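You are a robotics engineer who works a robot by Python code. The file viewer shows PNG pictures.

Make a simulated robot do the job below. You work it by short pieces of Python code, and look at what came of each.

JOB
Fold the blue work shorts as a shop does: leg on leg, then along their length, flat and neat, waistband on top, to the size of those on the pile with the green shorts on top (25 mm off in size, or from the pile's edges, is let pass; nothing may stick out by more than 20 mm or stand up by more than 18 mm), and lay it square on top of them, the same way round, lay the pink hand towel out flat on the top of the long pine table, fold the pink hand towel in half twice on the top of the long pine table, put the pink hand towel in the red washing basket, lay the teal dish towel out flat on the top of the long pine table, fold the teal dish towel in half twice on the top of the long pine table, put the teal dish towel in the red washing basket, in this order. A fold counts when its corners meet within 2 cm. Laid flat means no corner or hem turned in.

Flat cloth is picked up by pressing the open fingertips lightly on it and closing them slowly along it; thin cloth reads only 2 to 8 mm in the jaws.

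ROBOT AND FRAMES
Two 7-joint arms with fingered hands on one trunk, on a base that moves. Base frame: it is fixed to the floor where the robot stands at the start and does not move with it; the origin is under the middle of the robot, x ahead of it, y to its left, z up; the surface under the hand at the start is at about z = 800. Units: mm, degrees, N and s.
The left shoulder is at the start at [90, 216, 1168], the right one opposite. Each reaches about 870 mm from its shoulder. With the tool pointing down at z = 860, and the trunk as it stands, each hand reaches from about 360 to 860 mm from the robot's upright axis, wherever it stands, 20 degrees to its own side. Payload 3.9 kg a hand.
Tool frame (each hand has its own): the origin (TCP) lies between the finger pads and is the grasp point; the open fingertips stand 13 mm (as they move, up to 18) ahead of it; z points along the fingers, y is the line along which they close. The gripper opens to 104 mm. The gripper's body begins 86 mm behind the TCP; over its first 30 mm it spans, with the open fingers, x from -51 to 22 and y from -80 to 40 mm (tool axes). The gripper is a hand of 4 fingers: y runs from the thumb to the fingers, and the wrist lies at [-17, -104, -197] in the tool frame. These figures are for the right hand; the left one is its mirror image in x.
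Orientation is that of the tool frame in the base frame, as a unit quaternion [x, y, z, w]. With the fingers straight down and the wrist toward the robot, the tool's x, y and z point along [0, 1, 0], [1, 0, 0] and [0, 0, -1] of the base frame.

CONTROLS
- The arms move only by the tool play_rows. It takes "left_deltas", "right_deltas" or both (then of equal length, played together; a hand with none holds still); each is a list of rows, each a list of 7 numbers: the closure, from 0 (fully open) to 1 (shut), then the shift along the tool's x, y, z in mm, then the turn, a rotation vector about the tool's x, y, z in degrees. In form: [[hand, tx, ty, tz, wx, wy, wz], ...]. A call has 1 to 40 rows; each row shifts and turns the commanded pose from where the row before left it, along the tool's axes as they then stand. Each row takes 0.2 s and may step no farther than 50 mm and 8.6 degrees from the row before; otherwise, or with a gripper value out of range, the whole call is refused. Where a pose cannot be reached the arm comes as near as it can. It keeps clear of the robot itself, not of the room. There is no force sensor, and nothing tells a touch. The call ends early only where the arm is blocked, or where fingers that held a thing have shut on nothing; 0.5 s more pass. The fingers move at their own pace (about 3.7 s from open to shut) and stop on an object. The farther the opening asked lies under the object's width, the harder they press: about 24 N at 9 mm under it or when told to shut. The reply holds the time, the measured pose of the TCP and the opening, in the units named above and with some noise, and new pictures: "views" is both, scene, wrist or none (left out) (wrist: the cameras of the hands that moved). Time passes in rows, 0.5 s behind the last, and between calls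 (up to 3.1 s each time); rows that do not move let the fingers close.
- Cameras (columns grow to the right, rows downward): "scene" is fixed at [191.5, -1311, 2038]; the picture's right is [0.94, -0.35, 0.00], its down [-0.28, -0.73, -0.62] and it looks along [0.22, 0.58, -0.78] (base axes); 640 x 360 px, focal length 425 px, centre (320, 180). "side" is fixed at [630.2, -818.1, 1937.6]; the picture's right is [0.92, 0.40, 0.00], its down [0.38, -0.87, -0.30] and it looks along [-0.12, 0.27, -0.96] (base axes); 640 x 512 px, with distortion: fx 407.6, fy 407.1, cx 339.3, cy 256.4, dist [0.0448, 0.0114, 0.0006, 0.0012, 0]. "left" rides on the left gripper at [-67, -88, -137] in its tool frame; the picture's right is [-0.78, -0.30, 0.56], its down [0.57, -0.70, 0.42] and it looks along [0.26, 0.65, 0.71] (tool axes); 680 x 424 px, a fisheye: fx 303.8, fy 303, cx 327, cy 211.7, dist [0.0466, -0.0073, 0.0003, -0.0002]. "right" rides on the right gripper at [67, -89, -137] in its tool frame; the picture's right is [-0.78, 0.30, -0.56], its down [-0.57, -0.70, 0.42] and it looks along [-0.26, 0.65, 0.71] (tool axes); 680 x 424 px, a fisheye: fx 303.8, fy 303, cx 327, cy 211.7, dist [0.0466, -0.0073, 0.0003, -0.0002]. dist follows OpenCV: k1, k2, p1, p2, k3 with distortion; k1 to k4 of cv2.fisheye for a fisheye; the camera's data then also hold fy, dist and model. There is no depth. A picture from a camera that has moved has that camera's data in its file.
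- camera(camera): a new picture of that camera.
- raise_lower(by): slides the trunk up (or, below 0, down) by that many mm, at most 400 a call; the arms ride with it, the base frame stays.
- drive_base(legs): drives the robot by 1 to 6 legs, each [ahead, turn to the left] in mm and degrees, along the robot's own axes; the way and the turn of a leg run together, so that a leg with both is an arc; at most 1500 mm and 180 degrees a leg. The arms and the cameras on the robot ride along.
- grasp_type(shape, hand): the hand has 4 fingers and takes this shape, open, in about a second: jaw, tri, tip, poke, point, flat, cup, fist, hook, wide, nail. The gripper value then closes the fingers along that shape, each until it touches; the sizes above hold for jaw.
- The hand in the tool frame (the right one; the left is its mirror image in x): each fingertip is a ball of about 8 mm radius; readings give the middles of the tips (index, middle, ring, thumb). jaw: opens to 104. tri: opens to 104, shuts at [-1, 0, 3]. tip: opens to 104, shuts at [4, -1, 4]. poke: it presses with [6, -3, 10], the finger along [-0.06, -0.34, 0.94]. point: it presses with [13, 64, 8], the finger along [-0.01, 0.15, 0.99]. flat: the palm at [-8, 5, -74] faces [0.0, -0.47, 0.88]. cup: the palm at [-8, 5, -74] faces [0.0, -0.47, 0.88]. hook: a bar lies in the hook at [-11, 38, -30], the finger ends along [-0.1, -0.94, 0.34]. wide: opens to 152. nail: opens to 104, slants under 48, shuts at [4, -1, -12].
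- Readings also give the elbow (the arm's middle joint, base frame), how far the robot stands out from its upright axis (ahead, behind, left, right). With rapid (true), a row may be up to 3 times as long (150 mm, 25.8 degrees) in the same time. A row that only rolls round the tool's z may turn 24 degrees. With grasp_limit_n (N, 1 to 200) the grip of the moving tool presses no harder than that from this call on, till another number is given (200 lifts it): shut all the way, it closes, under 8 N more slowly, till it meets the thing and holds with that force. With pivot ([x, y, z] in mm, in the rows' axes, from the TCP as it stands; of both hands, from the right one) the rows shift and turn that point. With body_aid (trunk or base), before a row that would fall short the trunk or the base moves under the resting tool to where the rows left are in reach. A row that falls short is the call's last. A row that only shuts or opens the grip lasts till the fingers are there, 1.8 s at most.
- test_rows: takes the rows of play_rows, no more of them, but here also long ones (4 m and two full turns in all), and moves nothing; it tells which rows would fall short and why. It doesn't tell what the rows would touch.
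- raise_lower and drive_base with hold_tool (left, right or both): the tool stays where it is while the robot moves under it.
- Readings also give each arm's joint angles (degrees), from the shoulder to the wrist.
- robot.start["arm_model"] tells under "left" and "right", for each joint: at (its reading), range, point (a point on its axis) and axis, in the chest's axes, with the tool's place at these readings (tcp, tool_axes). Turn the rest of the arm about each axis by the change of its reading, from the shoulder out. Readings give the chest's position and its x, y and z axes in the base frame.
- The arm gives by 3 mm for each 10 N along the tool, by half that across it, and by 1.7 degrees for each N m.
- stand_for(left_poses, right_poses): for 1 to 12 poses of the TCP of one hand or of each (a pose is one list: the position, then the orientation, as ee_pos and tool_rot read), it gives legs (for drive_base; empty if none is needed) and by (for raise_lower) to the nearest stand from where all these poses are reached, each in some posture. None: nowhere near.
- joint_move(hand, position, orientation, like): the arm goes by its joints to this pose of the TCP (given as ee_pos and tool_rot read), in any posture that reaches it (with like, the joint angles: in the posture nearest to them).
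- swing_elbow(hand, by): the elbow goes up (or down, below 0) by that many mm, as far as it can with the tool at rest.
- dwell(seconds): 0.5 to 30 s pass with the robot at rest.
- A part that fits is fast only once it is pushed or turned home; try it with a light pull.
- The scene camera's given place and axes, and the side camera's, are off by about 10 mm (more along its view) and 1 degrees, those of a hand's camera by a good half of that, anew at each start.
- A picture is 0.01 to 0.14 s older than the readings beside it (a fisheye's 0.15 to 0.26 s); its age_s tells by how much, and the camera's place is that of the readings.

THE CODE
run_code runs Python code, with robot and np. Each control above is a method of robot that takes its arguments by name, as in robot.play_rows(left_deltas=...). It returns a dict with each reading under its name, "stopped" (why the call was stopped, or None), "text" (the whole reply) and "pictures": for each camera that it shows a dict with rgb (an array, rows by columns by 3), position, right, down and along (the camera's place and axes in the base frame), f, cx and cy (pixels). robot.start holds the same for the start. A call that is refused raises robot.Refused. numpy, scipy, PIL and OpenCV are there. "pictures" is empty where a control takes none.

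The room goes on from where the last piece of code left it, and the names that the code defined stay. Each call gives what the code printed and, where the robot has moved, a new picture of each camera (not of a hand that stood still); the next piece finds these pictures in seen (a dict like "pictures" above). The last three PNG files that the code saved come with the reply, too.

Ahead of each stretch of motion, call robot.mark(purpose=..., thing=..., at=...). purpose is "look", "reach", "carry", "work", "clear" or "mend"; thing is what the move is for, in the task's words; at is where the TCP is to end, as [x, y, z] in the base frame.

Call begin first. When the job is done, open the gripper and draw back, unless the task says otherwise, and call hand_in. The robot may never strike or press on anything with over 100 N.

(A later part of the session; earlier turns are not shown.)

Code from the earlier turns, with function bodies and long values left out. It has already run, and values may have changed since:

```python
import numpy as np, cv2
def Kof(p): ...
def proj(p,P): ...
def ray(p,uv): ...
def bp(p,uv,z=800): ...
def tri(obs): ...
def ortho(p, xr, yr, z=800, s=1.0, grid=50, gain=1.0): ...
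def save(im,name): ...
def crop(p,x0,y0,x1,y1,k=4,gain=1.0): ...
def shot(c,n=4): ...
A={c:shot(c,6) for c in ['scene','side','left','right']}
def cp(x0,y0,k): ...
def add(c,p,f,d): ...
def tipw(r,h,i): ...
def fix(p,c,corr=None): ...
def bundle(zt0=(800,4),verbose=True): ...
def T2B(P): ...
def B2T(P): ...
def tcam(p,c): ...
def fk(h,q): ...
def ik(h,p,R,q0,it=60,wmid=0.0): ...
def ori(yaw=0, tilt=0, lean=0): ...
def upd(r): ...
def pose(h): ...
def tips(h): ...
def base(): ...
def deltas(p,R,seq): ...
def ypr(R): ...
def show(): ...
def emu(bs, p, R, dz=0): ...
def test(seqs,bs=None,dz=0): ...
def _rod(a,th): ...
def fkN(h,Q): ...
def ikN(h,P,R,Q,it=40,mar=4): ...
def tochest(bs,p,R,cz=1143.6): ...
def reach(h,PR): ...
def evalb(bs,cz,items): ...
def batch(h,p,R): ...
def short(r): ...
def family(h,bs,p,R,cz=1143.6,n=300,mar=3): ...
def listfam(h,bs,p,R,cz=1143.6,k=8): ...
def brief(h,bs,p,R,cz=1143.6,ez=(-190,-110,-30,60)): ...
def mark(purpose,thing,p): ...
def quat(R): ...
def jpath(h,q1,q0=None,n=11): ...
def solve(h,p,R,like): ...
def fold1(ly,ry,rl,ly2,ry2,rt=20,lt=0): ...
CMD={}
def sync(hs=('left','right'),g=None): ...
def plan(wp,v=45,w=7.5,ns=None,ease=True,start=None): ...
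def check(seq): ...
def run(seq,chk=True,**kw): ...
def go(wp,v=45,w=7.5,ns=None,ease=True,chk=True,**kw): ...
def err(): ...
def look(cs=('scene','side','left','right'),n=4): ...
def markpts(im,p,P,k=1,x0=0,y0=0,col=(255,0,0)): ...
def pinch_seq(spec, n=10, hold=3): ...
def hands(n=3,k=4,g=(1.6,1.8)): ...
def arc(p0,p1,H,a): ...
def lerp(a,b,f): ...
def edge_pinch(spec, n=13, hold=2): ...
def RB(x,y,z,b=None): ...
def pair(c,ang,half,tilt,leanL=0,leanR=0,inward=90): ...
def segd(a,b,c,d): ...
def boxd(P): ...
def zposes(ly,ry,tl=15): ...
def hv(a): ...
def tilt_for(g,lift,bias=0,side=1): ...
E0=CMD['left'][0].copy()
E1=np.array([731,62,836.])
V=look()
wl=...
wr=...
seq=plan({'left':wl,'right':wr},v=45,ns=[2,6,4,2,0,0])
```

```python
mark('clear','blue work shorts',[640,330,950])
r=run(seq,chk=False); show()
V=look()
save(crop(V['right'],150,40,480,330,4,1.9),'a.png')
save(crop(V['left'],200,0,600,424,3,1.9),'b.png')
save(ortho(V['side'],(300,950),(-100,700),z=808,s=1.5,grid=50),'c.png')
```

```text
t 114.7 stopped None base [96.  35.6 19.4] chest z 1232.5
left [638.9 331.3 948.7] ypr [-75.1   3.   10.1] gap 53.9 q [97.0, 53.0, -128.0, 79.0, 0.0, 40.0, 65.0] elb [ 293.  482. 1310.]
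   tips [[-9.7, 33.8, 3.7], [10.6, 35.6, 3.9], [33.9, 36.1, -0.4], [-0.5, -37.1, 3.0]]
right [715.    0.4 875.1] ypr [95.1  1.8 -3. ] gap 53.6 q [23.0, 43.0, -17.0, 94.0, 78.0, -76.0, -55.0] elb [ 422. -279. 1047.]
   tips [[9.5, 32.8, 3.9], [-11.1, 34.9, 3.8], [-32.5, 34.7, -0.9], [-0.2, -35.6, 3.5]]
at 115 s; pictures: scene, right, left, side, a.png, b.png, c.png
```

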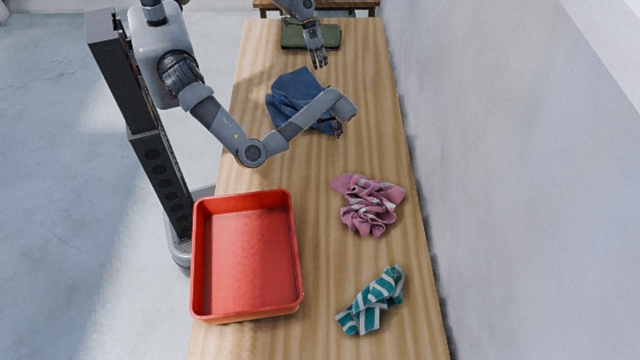

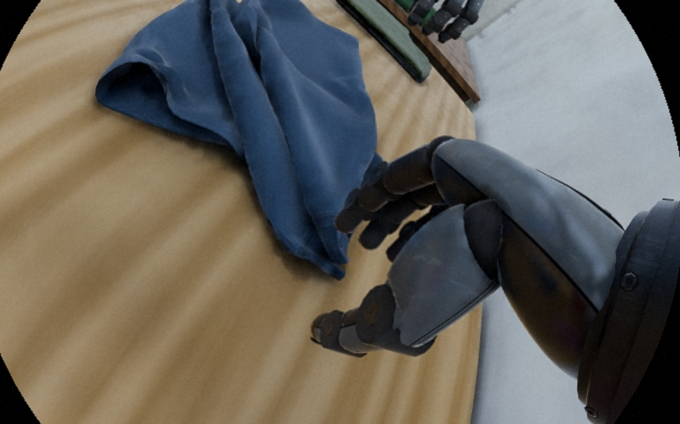

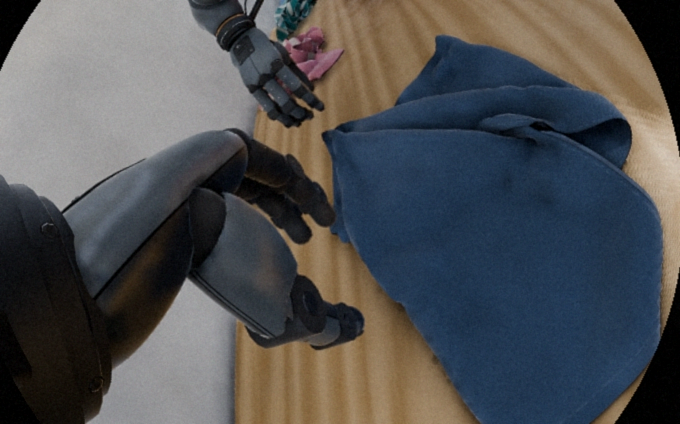

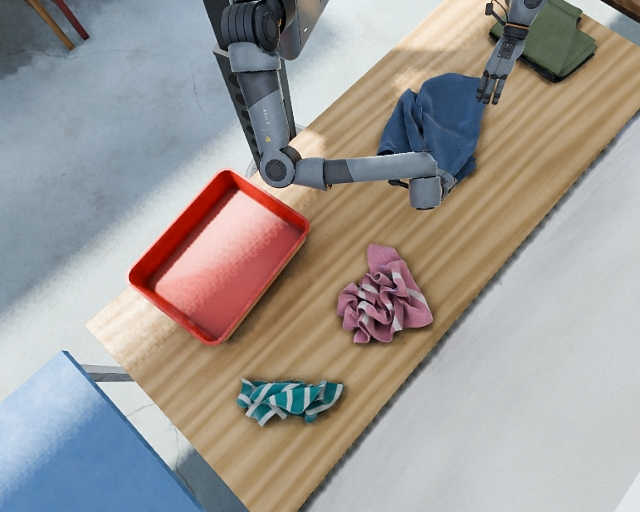

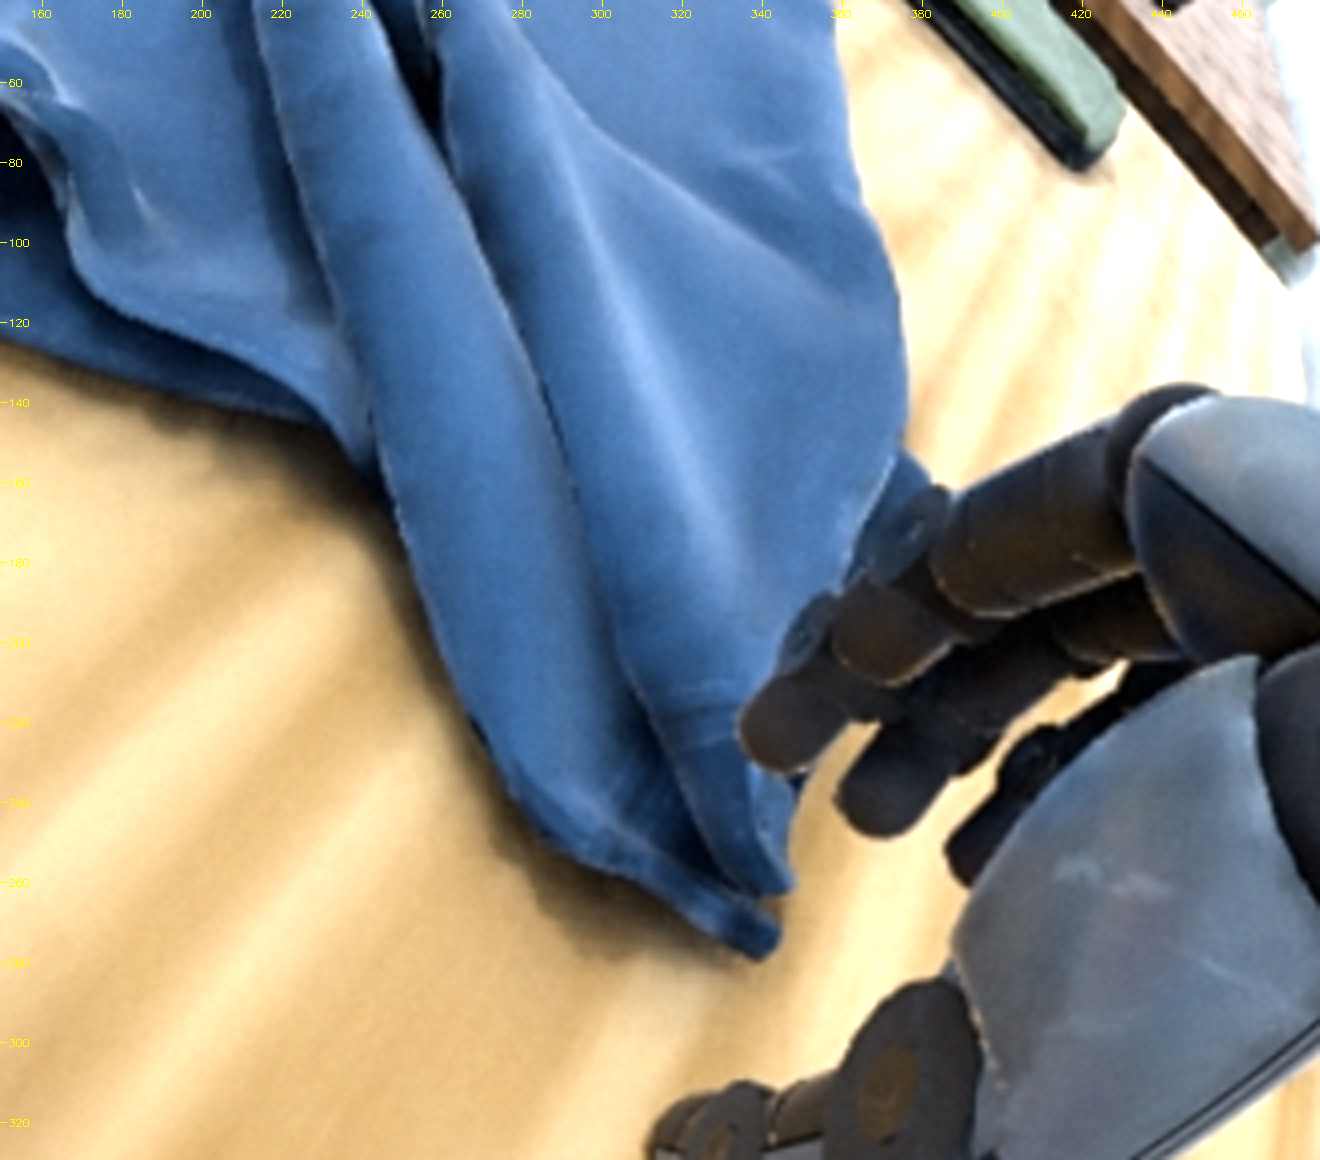

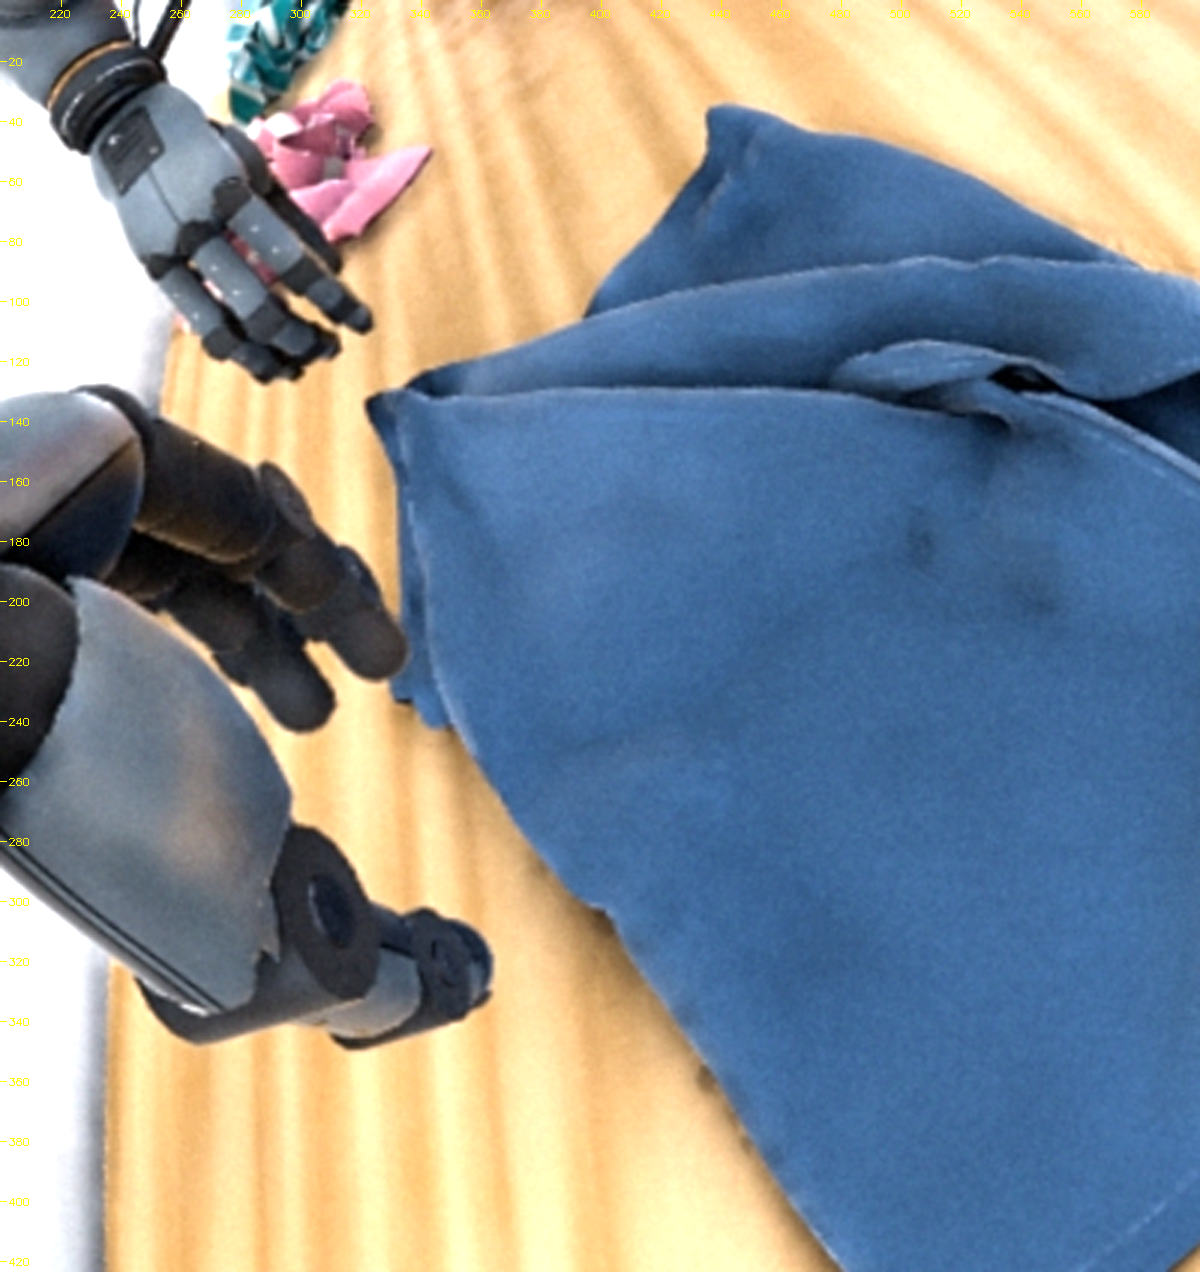

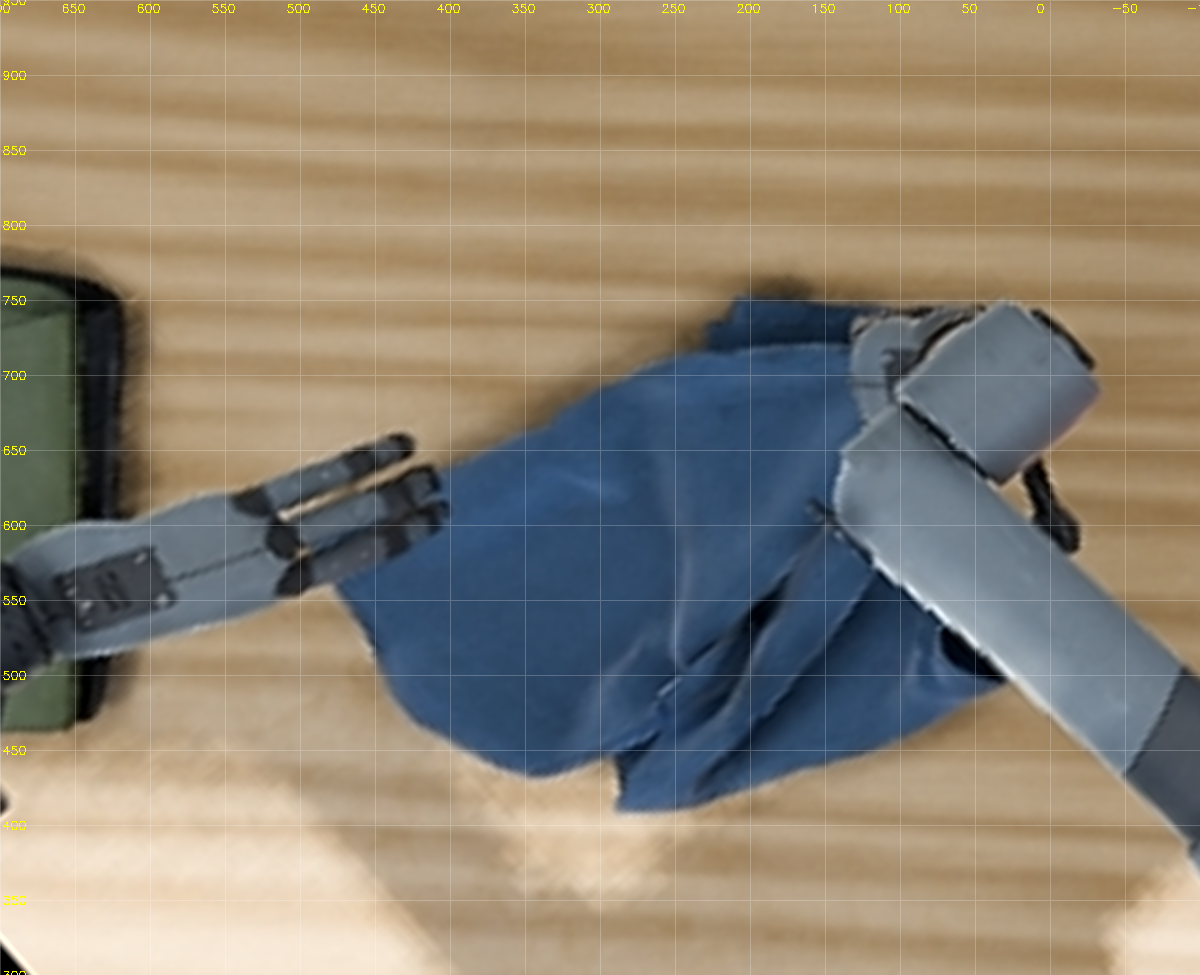

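```python
save(crop(V['right'],270,190,380,300,10,2.2),'a.png')
save(crop(V['left'],300,100,400,260,7,2.2),'b.png')
save(crop(V['scene'],300,95,370,150,14,1.6),'c.png')
for a in [(778,930),(790,885),(760,958)]:
    for b in [(367,400),(400,388)]:
        print(a,b,tri([(V['right'],cp(150,40,4)(*a)),(V['left'],cp(200,0,3)(*b))]))
```

```text
(778, 930) (367, 400) (array([736. ,  35.2, 827.2]), [2.2330449360303235, 2.2330449360302627])
(778, 930) (400, 388) (array([727.5,  33.7, 823.6]), [11.46157869711454, 11.461578697114653])
(790, 885) (367, 400) (array([732.2,  42.3, 831.8]), [2.24930202025534, 2.2493020202552474])
(790, 885) (400, 388) (array([723.9,  40.7, 828.2]), [11.304298967007345, 11.304298967007197])
(760, 958) (367, 400) (array([737.8,  30.3, 823.5]), [1.2247565575356565, 1.2247565575357142])
(760, 958) (400, 388) (array([729.3,  28.8, 819.8]), [10.578932093924445, 10.578932093924523])
at 115 s; pictures: a.png, b.png, c.png
```

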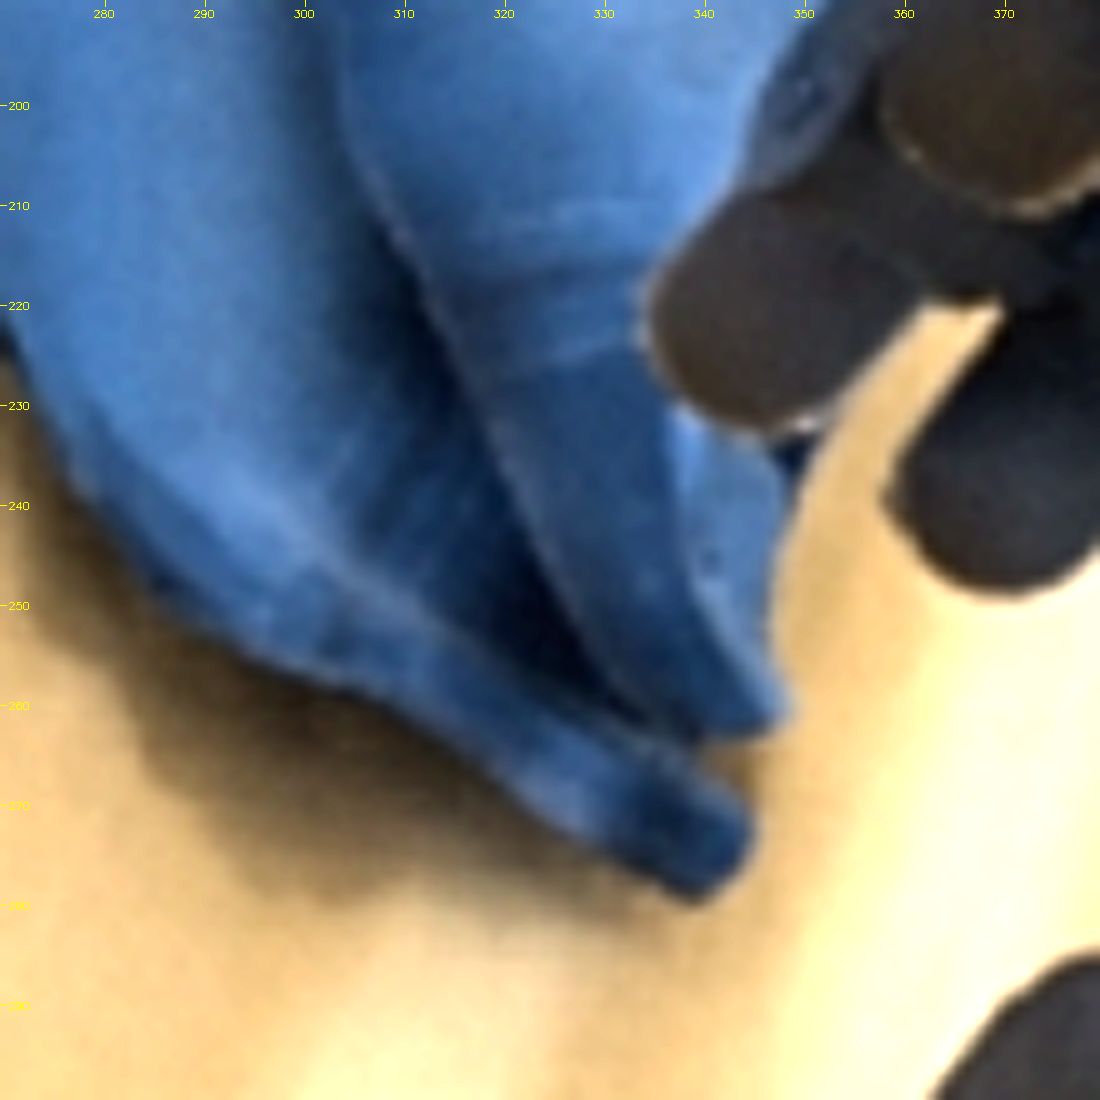

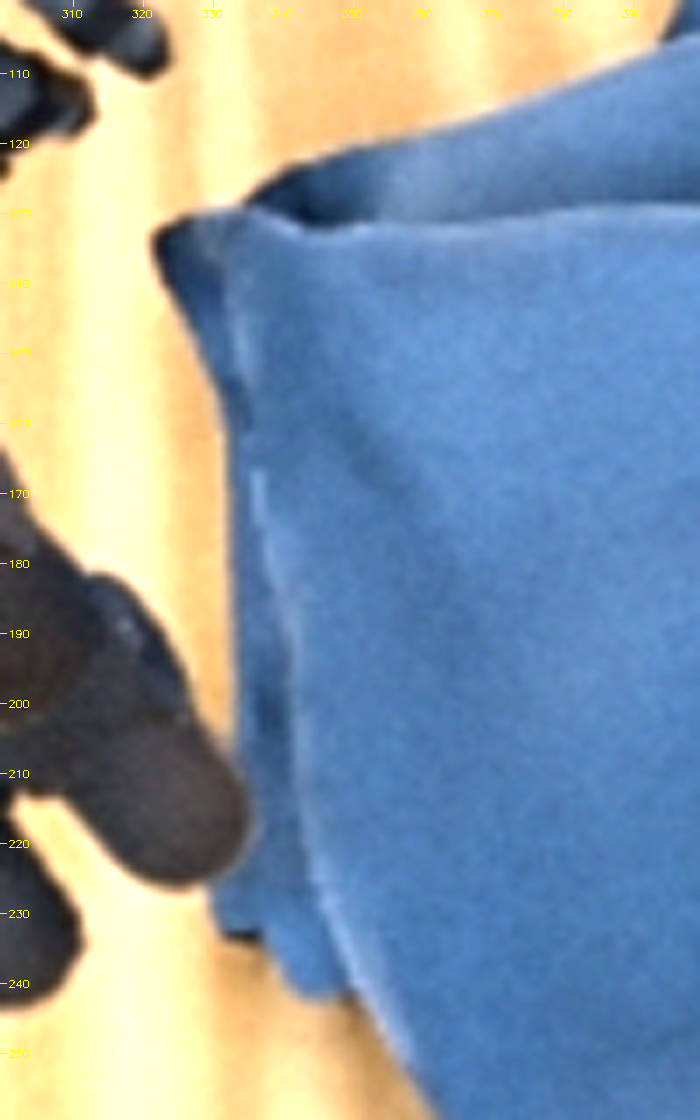

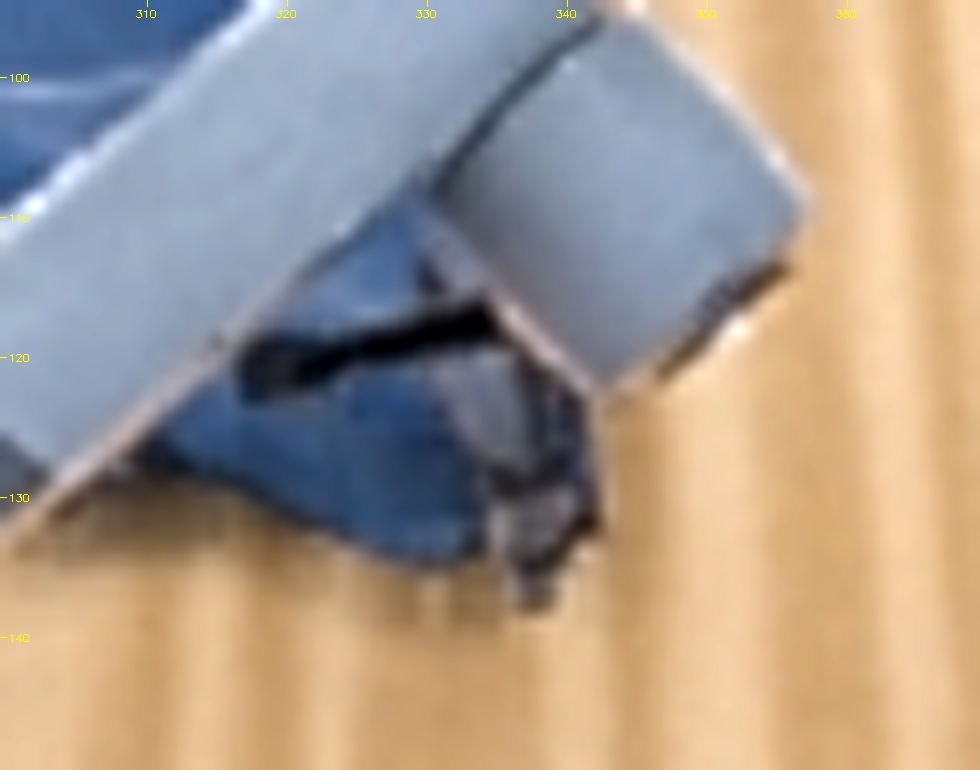

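```python
mark('mend','blue work shorts',[578,468,860])
r=go({'left':[([600,440,910],ori(-90,3,3),0.47),([578,468,860],ori(-100,3,0),0.47)]}); show()
V=look()
save(crop(V['left'],240,130,560,424,4,1.9),'a.png')
save(ortho(V['left'],(450,700),(330,560),z=805,s=4,grid=25,gain=1.6),'b.png')
save(ortho(V['side'],(300,950),(-100,700),z=808,s=1.5,grid=50),'c.png')
```

```text
t 116.5 stopped None base [96.  35.6 19.4] chest z 1233.7
left [577.1 469.1 859.1] ypr [-100.2    3.5    0.1] gap 53.9 q [72.0, 38.0, -124.0, 26.0, -9.0, 88.0, 42.0] elb [ 315.  455. 1175.]
   tips [[-10.5, 35.1, 3.6], [10.6, 35.6, 3.9], [33.9, 36.1, -0.4], [-0.5, -37.1, 3.0]]
right [715.2   1.2 876. ] ypr [95.   1.8 -3. ] gap 53.6 q [23.0, 43.0, -17.0, 93.0, 78.0, -76.0, -55.0] elb [ 423. -279. 1049.]
   tips [[9.5, 32.8, 3.9], [-11.1, 34.9, 3.8], [-32.5, 34.7, -0.9], [-0.2, -35.6, 3.5]]
at 116 s; pictures: scene, left, side, a.png, b.png, c.png
```

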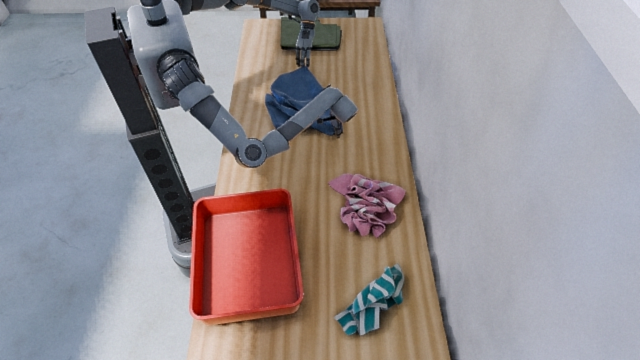

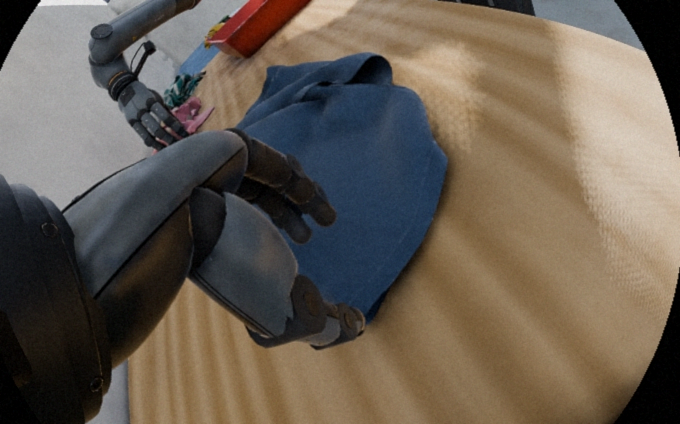

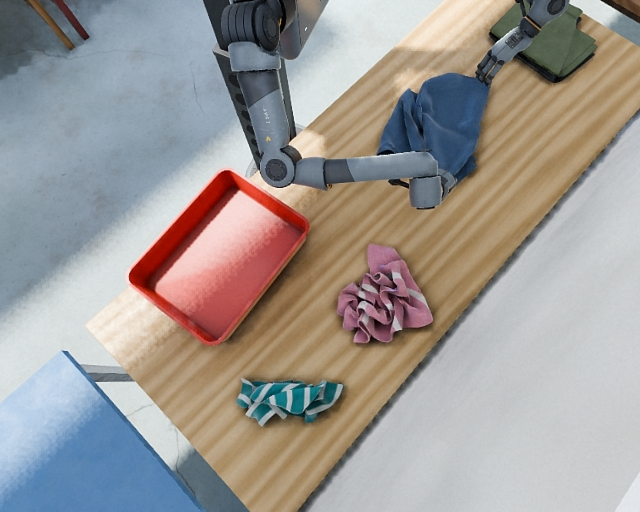

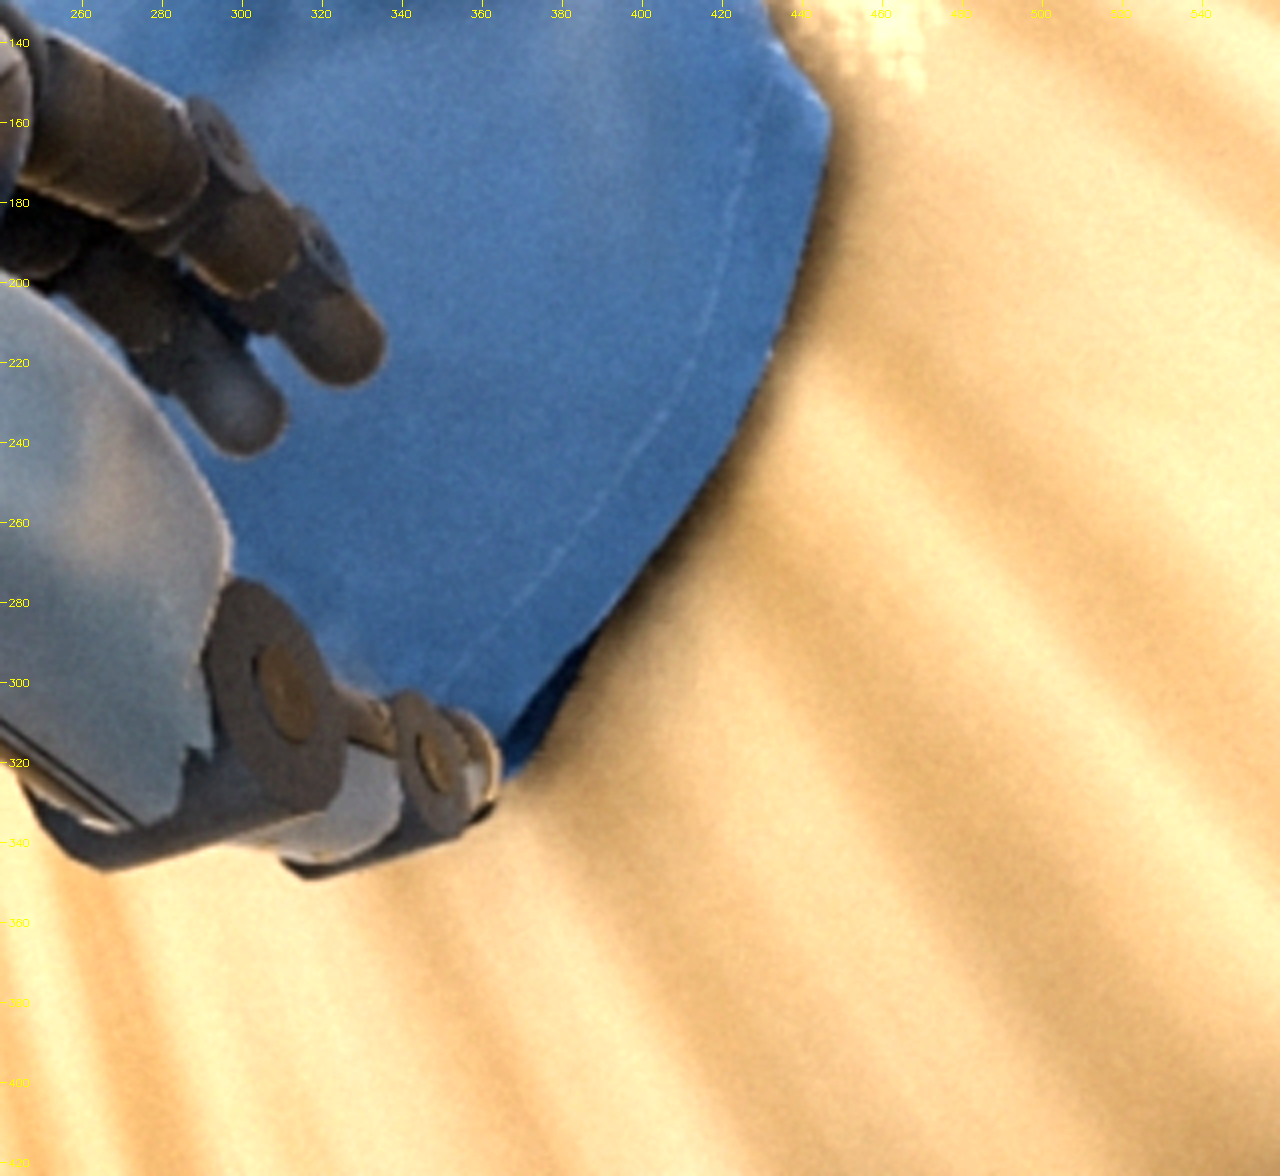

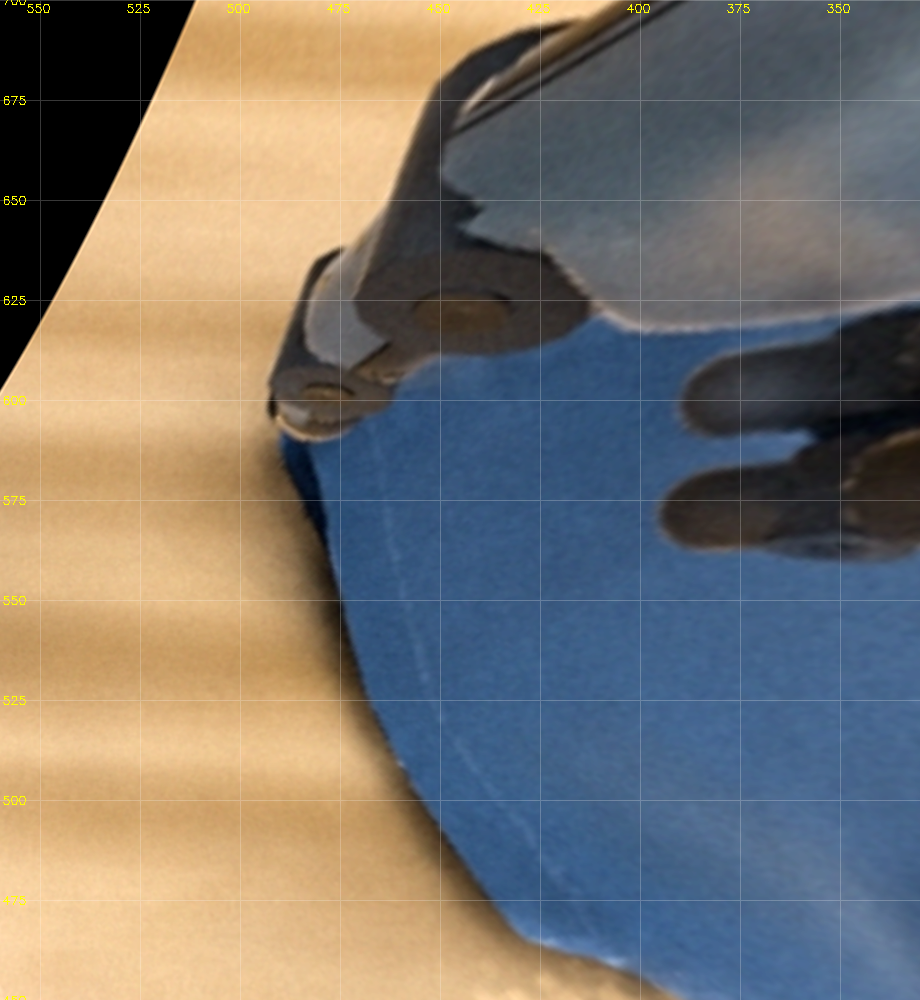

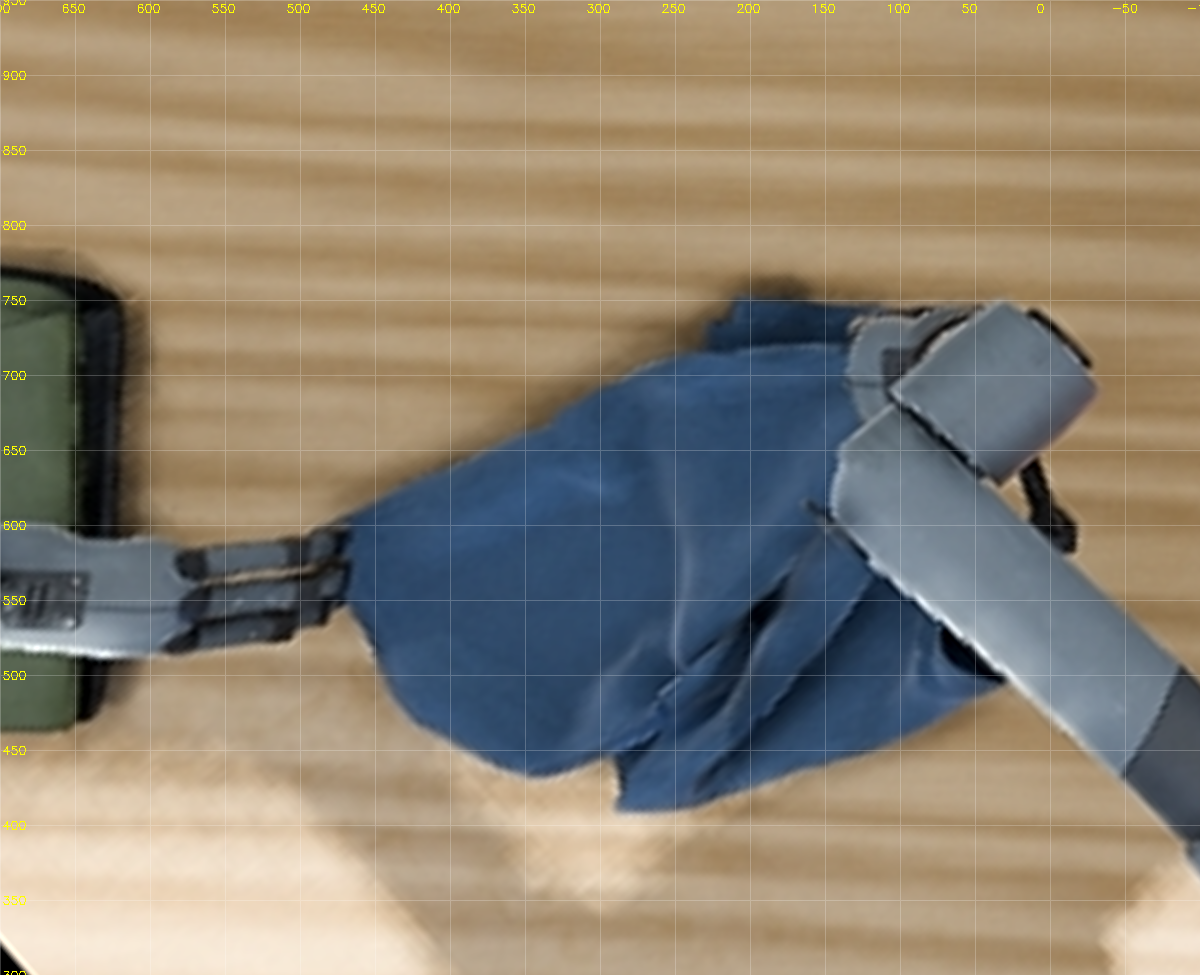

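```python
import inspect
P=look()
show()
save(ortho(P['side'],(250,1020),(-300,950),805,1.0,50,1.3),'a.png')
save(cv2.resize(P['left']['rgb'],None,fx=1.6,fy=1.6),'b.png')
save(cv2.resize(P['right']['rgb'],None,fx=1.6,fy=1.6),'c.png')
```

```text
t 116.5 stopped None base [96.  35.6 19.4] chest z 1233.7
left [577.1 469.1 859.1] ypr [-100.2    3.5    0.1] gap 53.9 q [72.0, 38.0, -124.0, 26.0, -9.0, 88.0, 42.0] elb [ 315.  455. 1175.]
   tips [[-10.5, 35.1, 3.6], [10.6, 35.6, 3.9], [33.9, 36.1, -0.4], [-0.5, -37.1, 3.0]]
right [715.2   1.2 876. ] ypr [95.   1.8 -3. ] gap 53.6 q [23.0, 43.0, -17.0, 93.0, 78.0, -76.0, -55.0] elb [ 423. -279. 1049.]
   tips [[9.5, 32.8, 3.9], [-11.1, 34.9, 3.8], [-32.5, 34.7, -0.9], [-0.2, -35.6, 3.5]]
at 116 s; pictures: a.png, b.png, c.png
```

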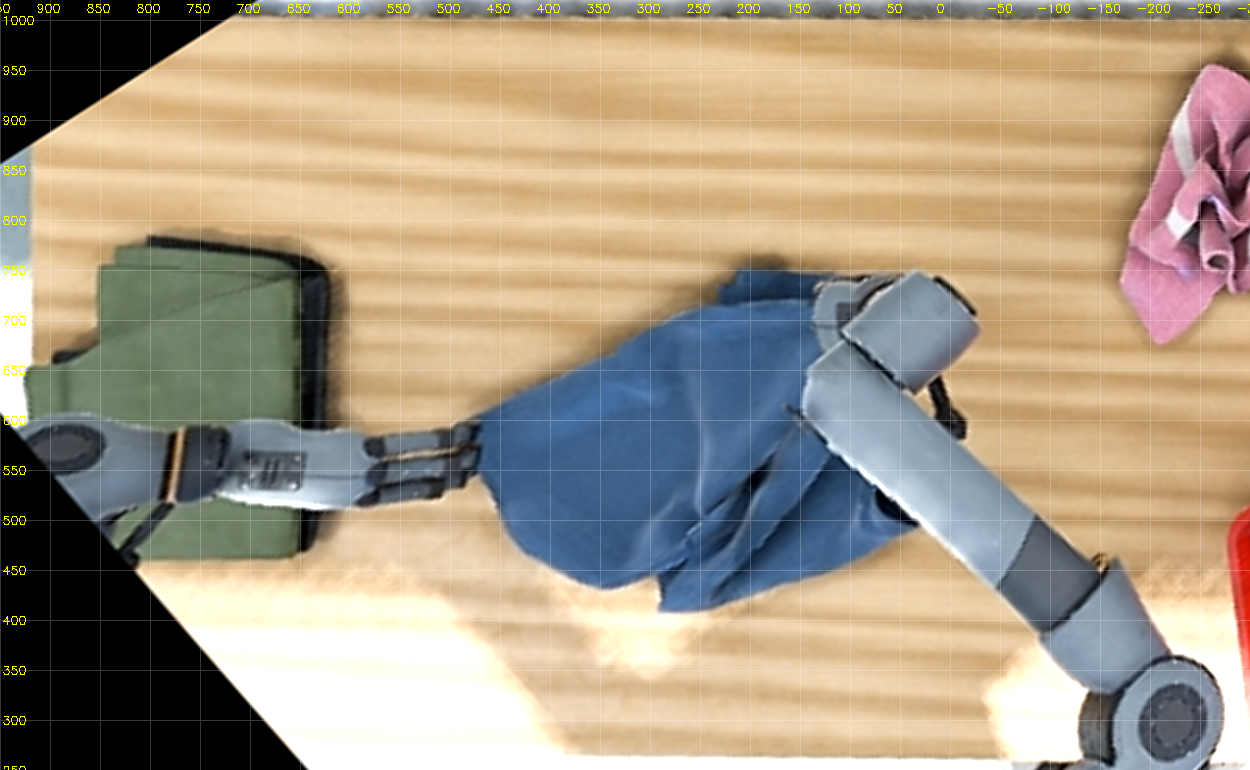

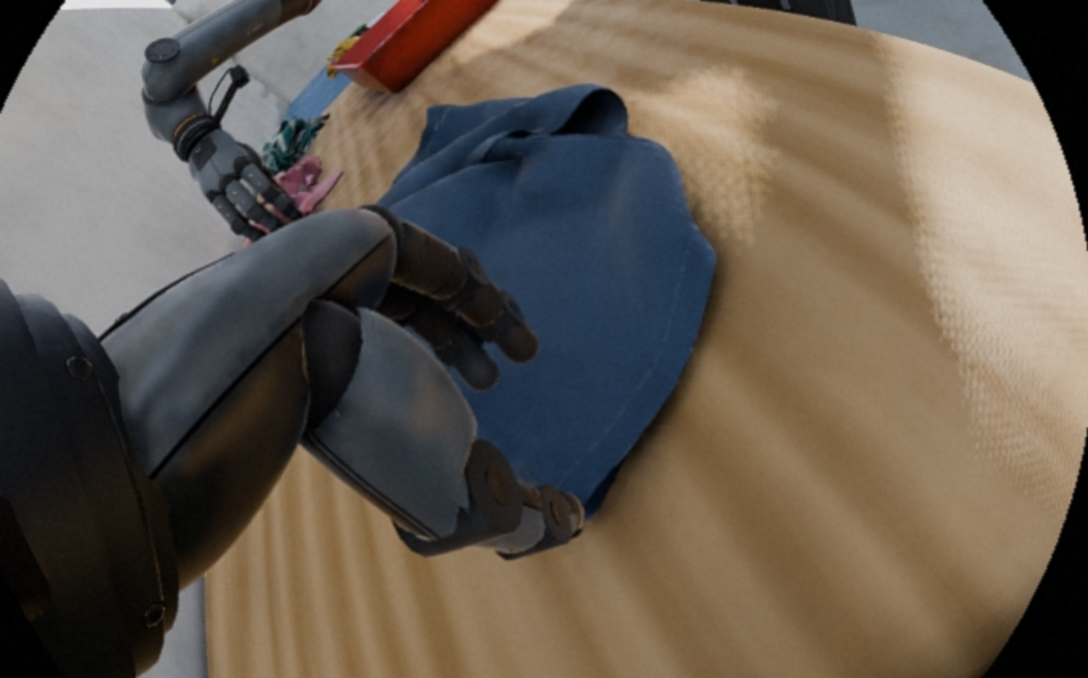

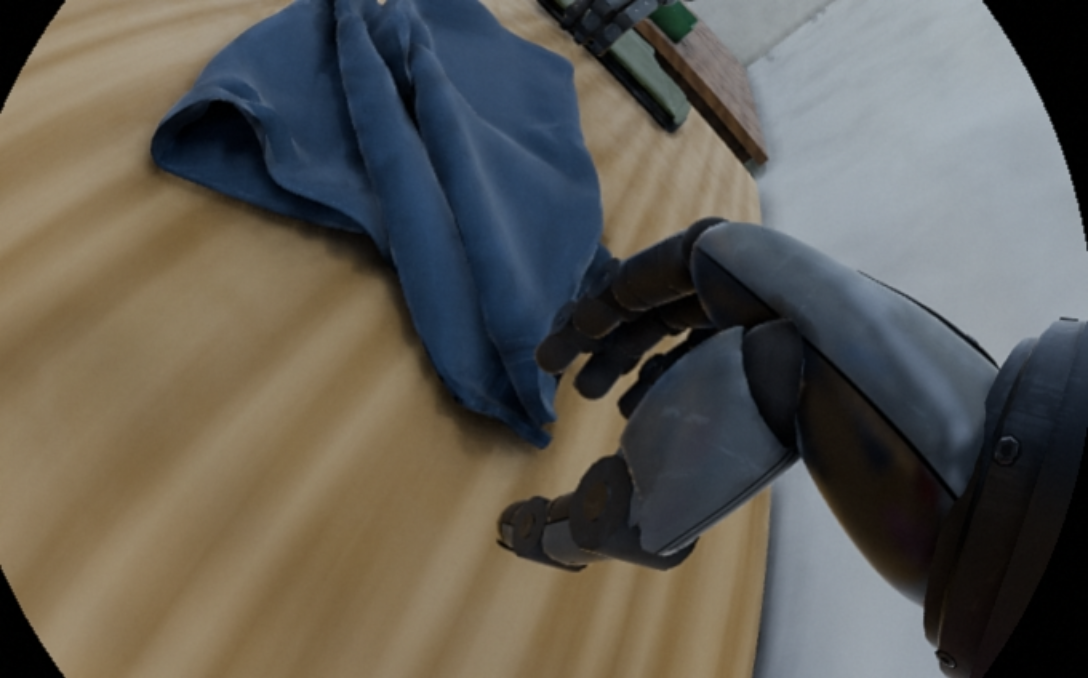

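```python
print(A.keys())
save(np.hstack([ortho(P['side'],(350,820),(-50,560),805,1.5,50,1.6),ortho(P['scene'],(350,820),(-50,560),805,1.5,50,1.6)]),'a.png')
pa=tcam(A['side'],'side') if 'side' in A else None
save(ortho(pa,(250,1020),(-400,950),805,1.0,50,1.3),'b.png')
save(np.vstack([cv2.resize(P['scene']['rgb'],None,fx=1.6,fy=1.6),cv2.resize(P['side']['rgb'],None,fx=1.6,fy=1.6)]),'c.png')
```

```text
dict_keys(['scene', 'side', 'left', 'right'])
at 116 s; pictures: a.png, b.png, c.png
```

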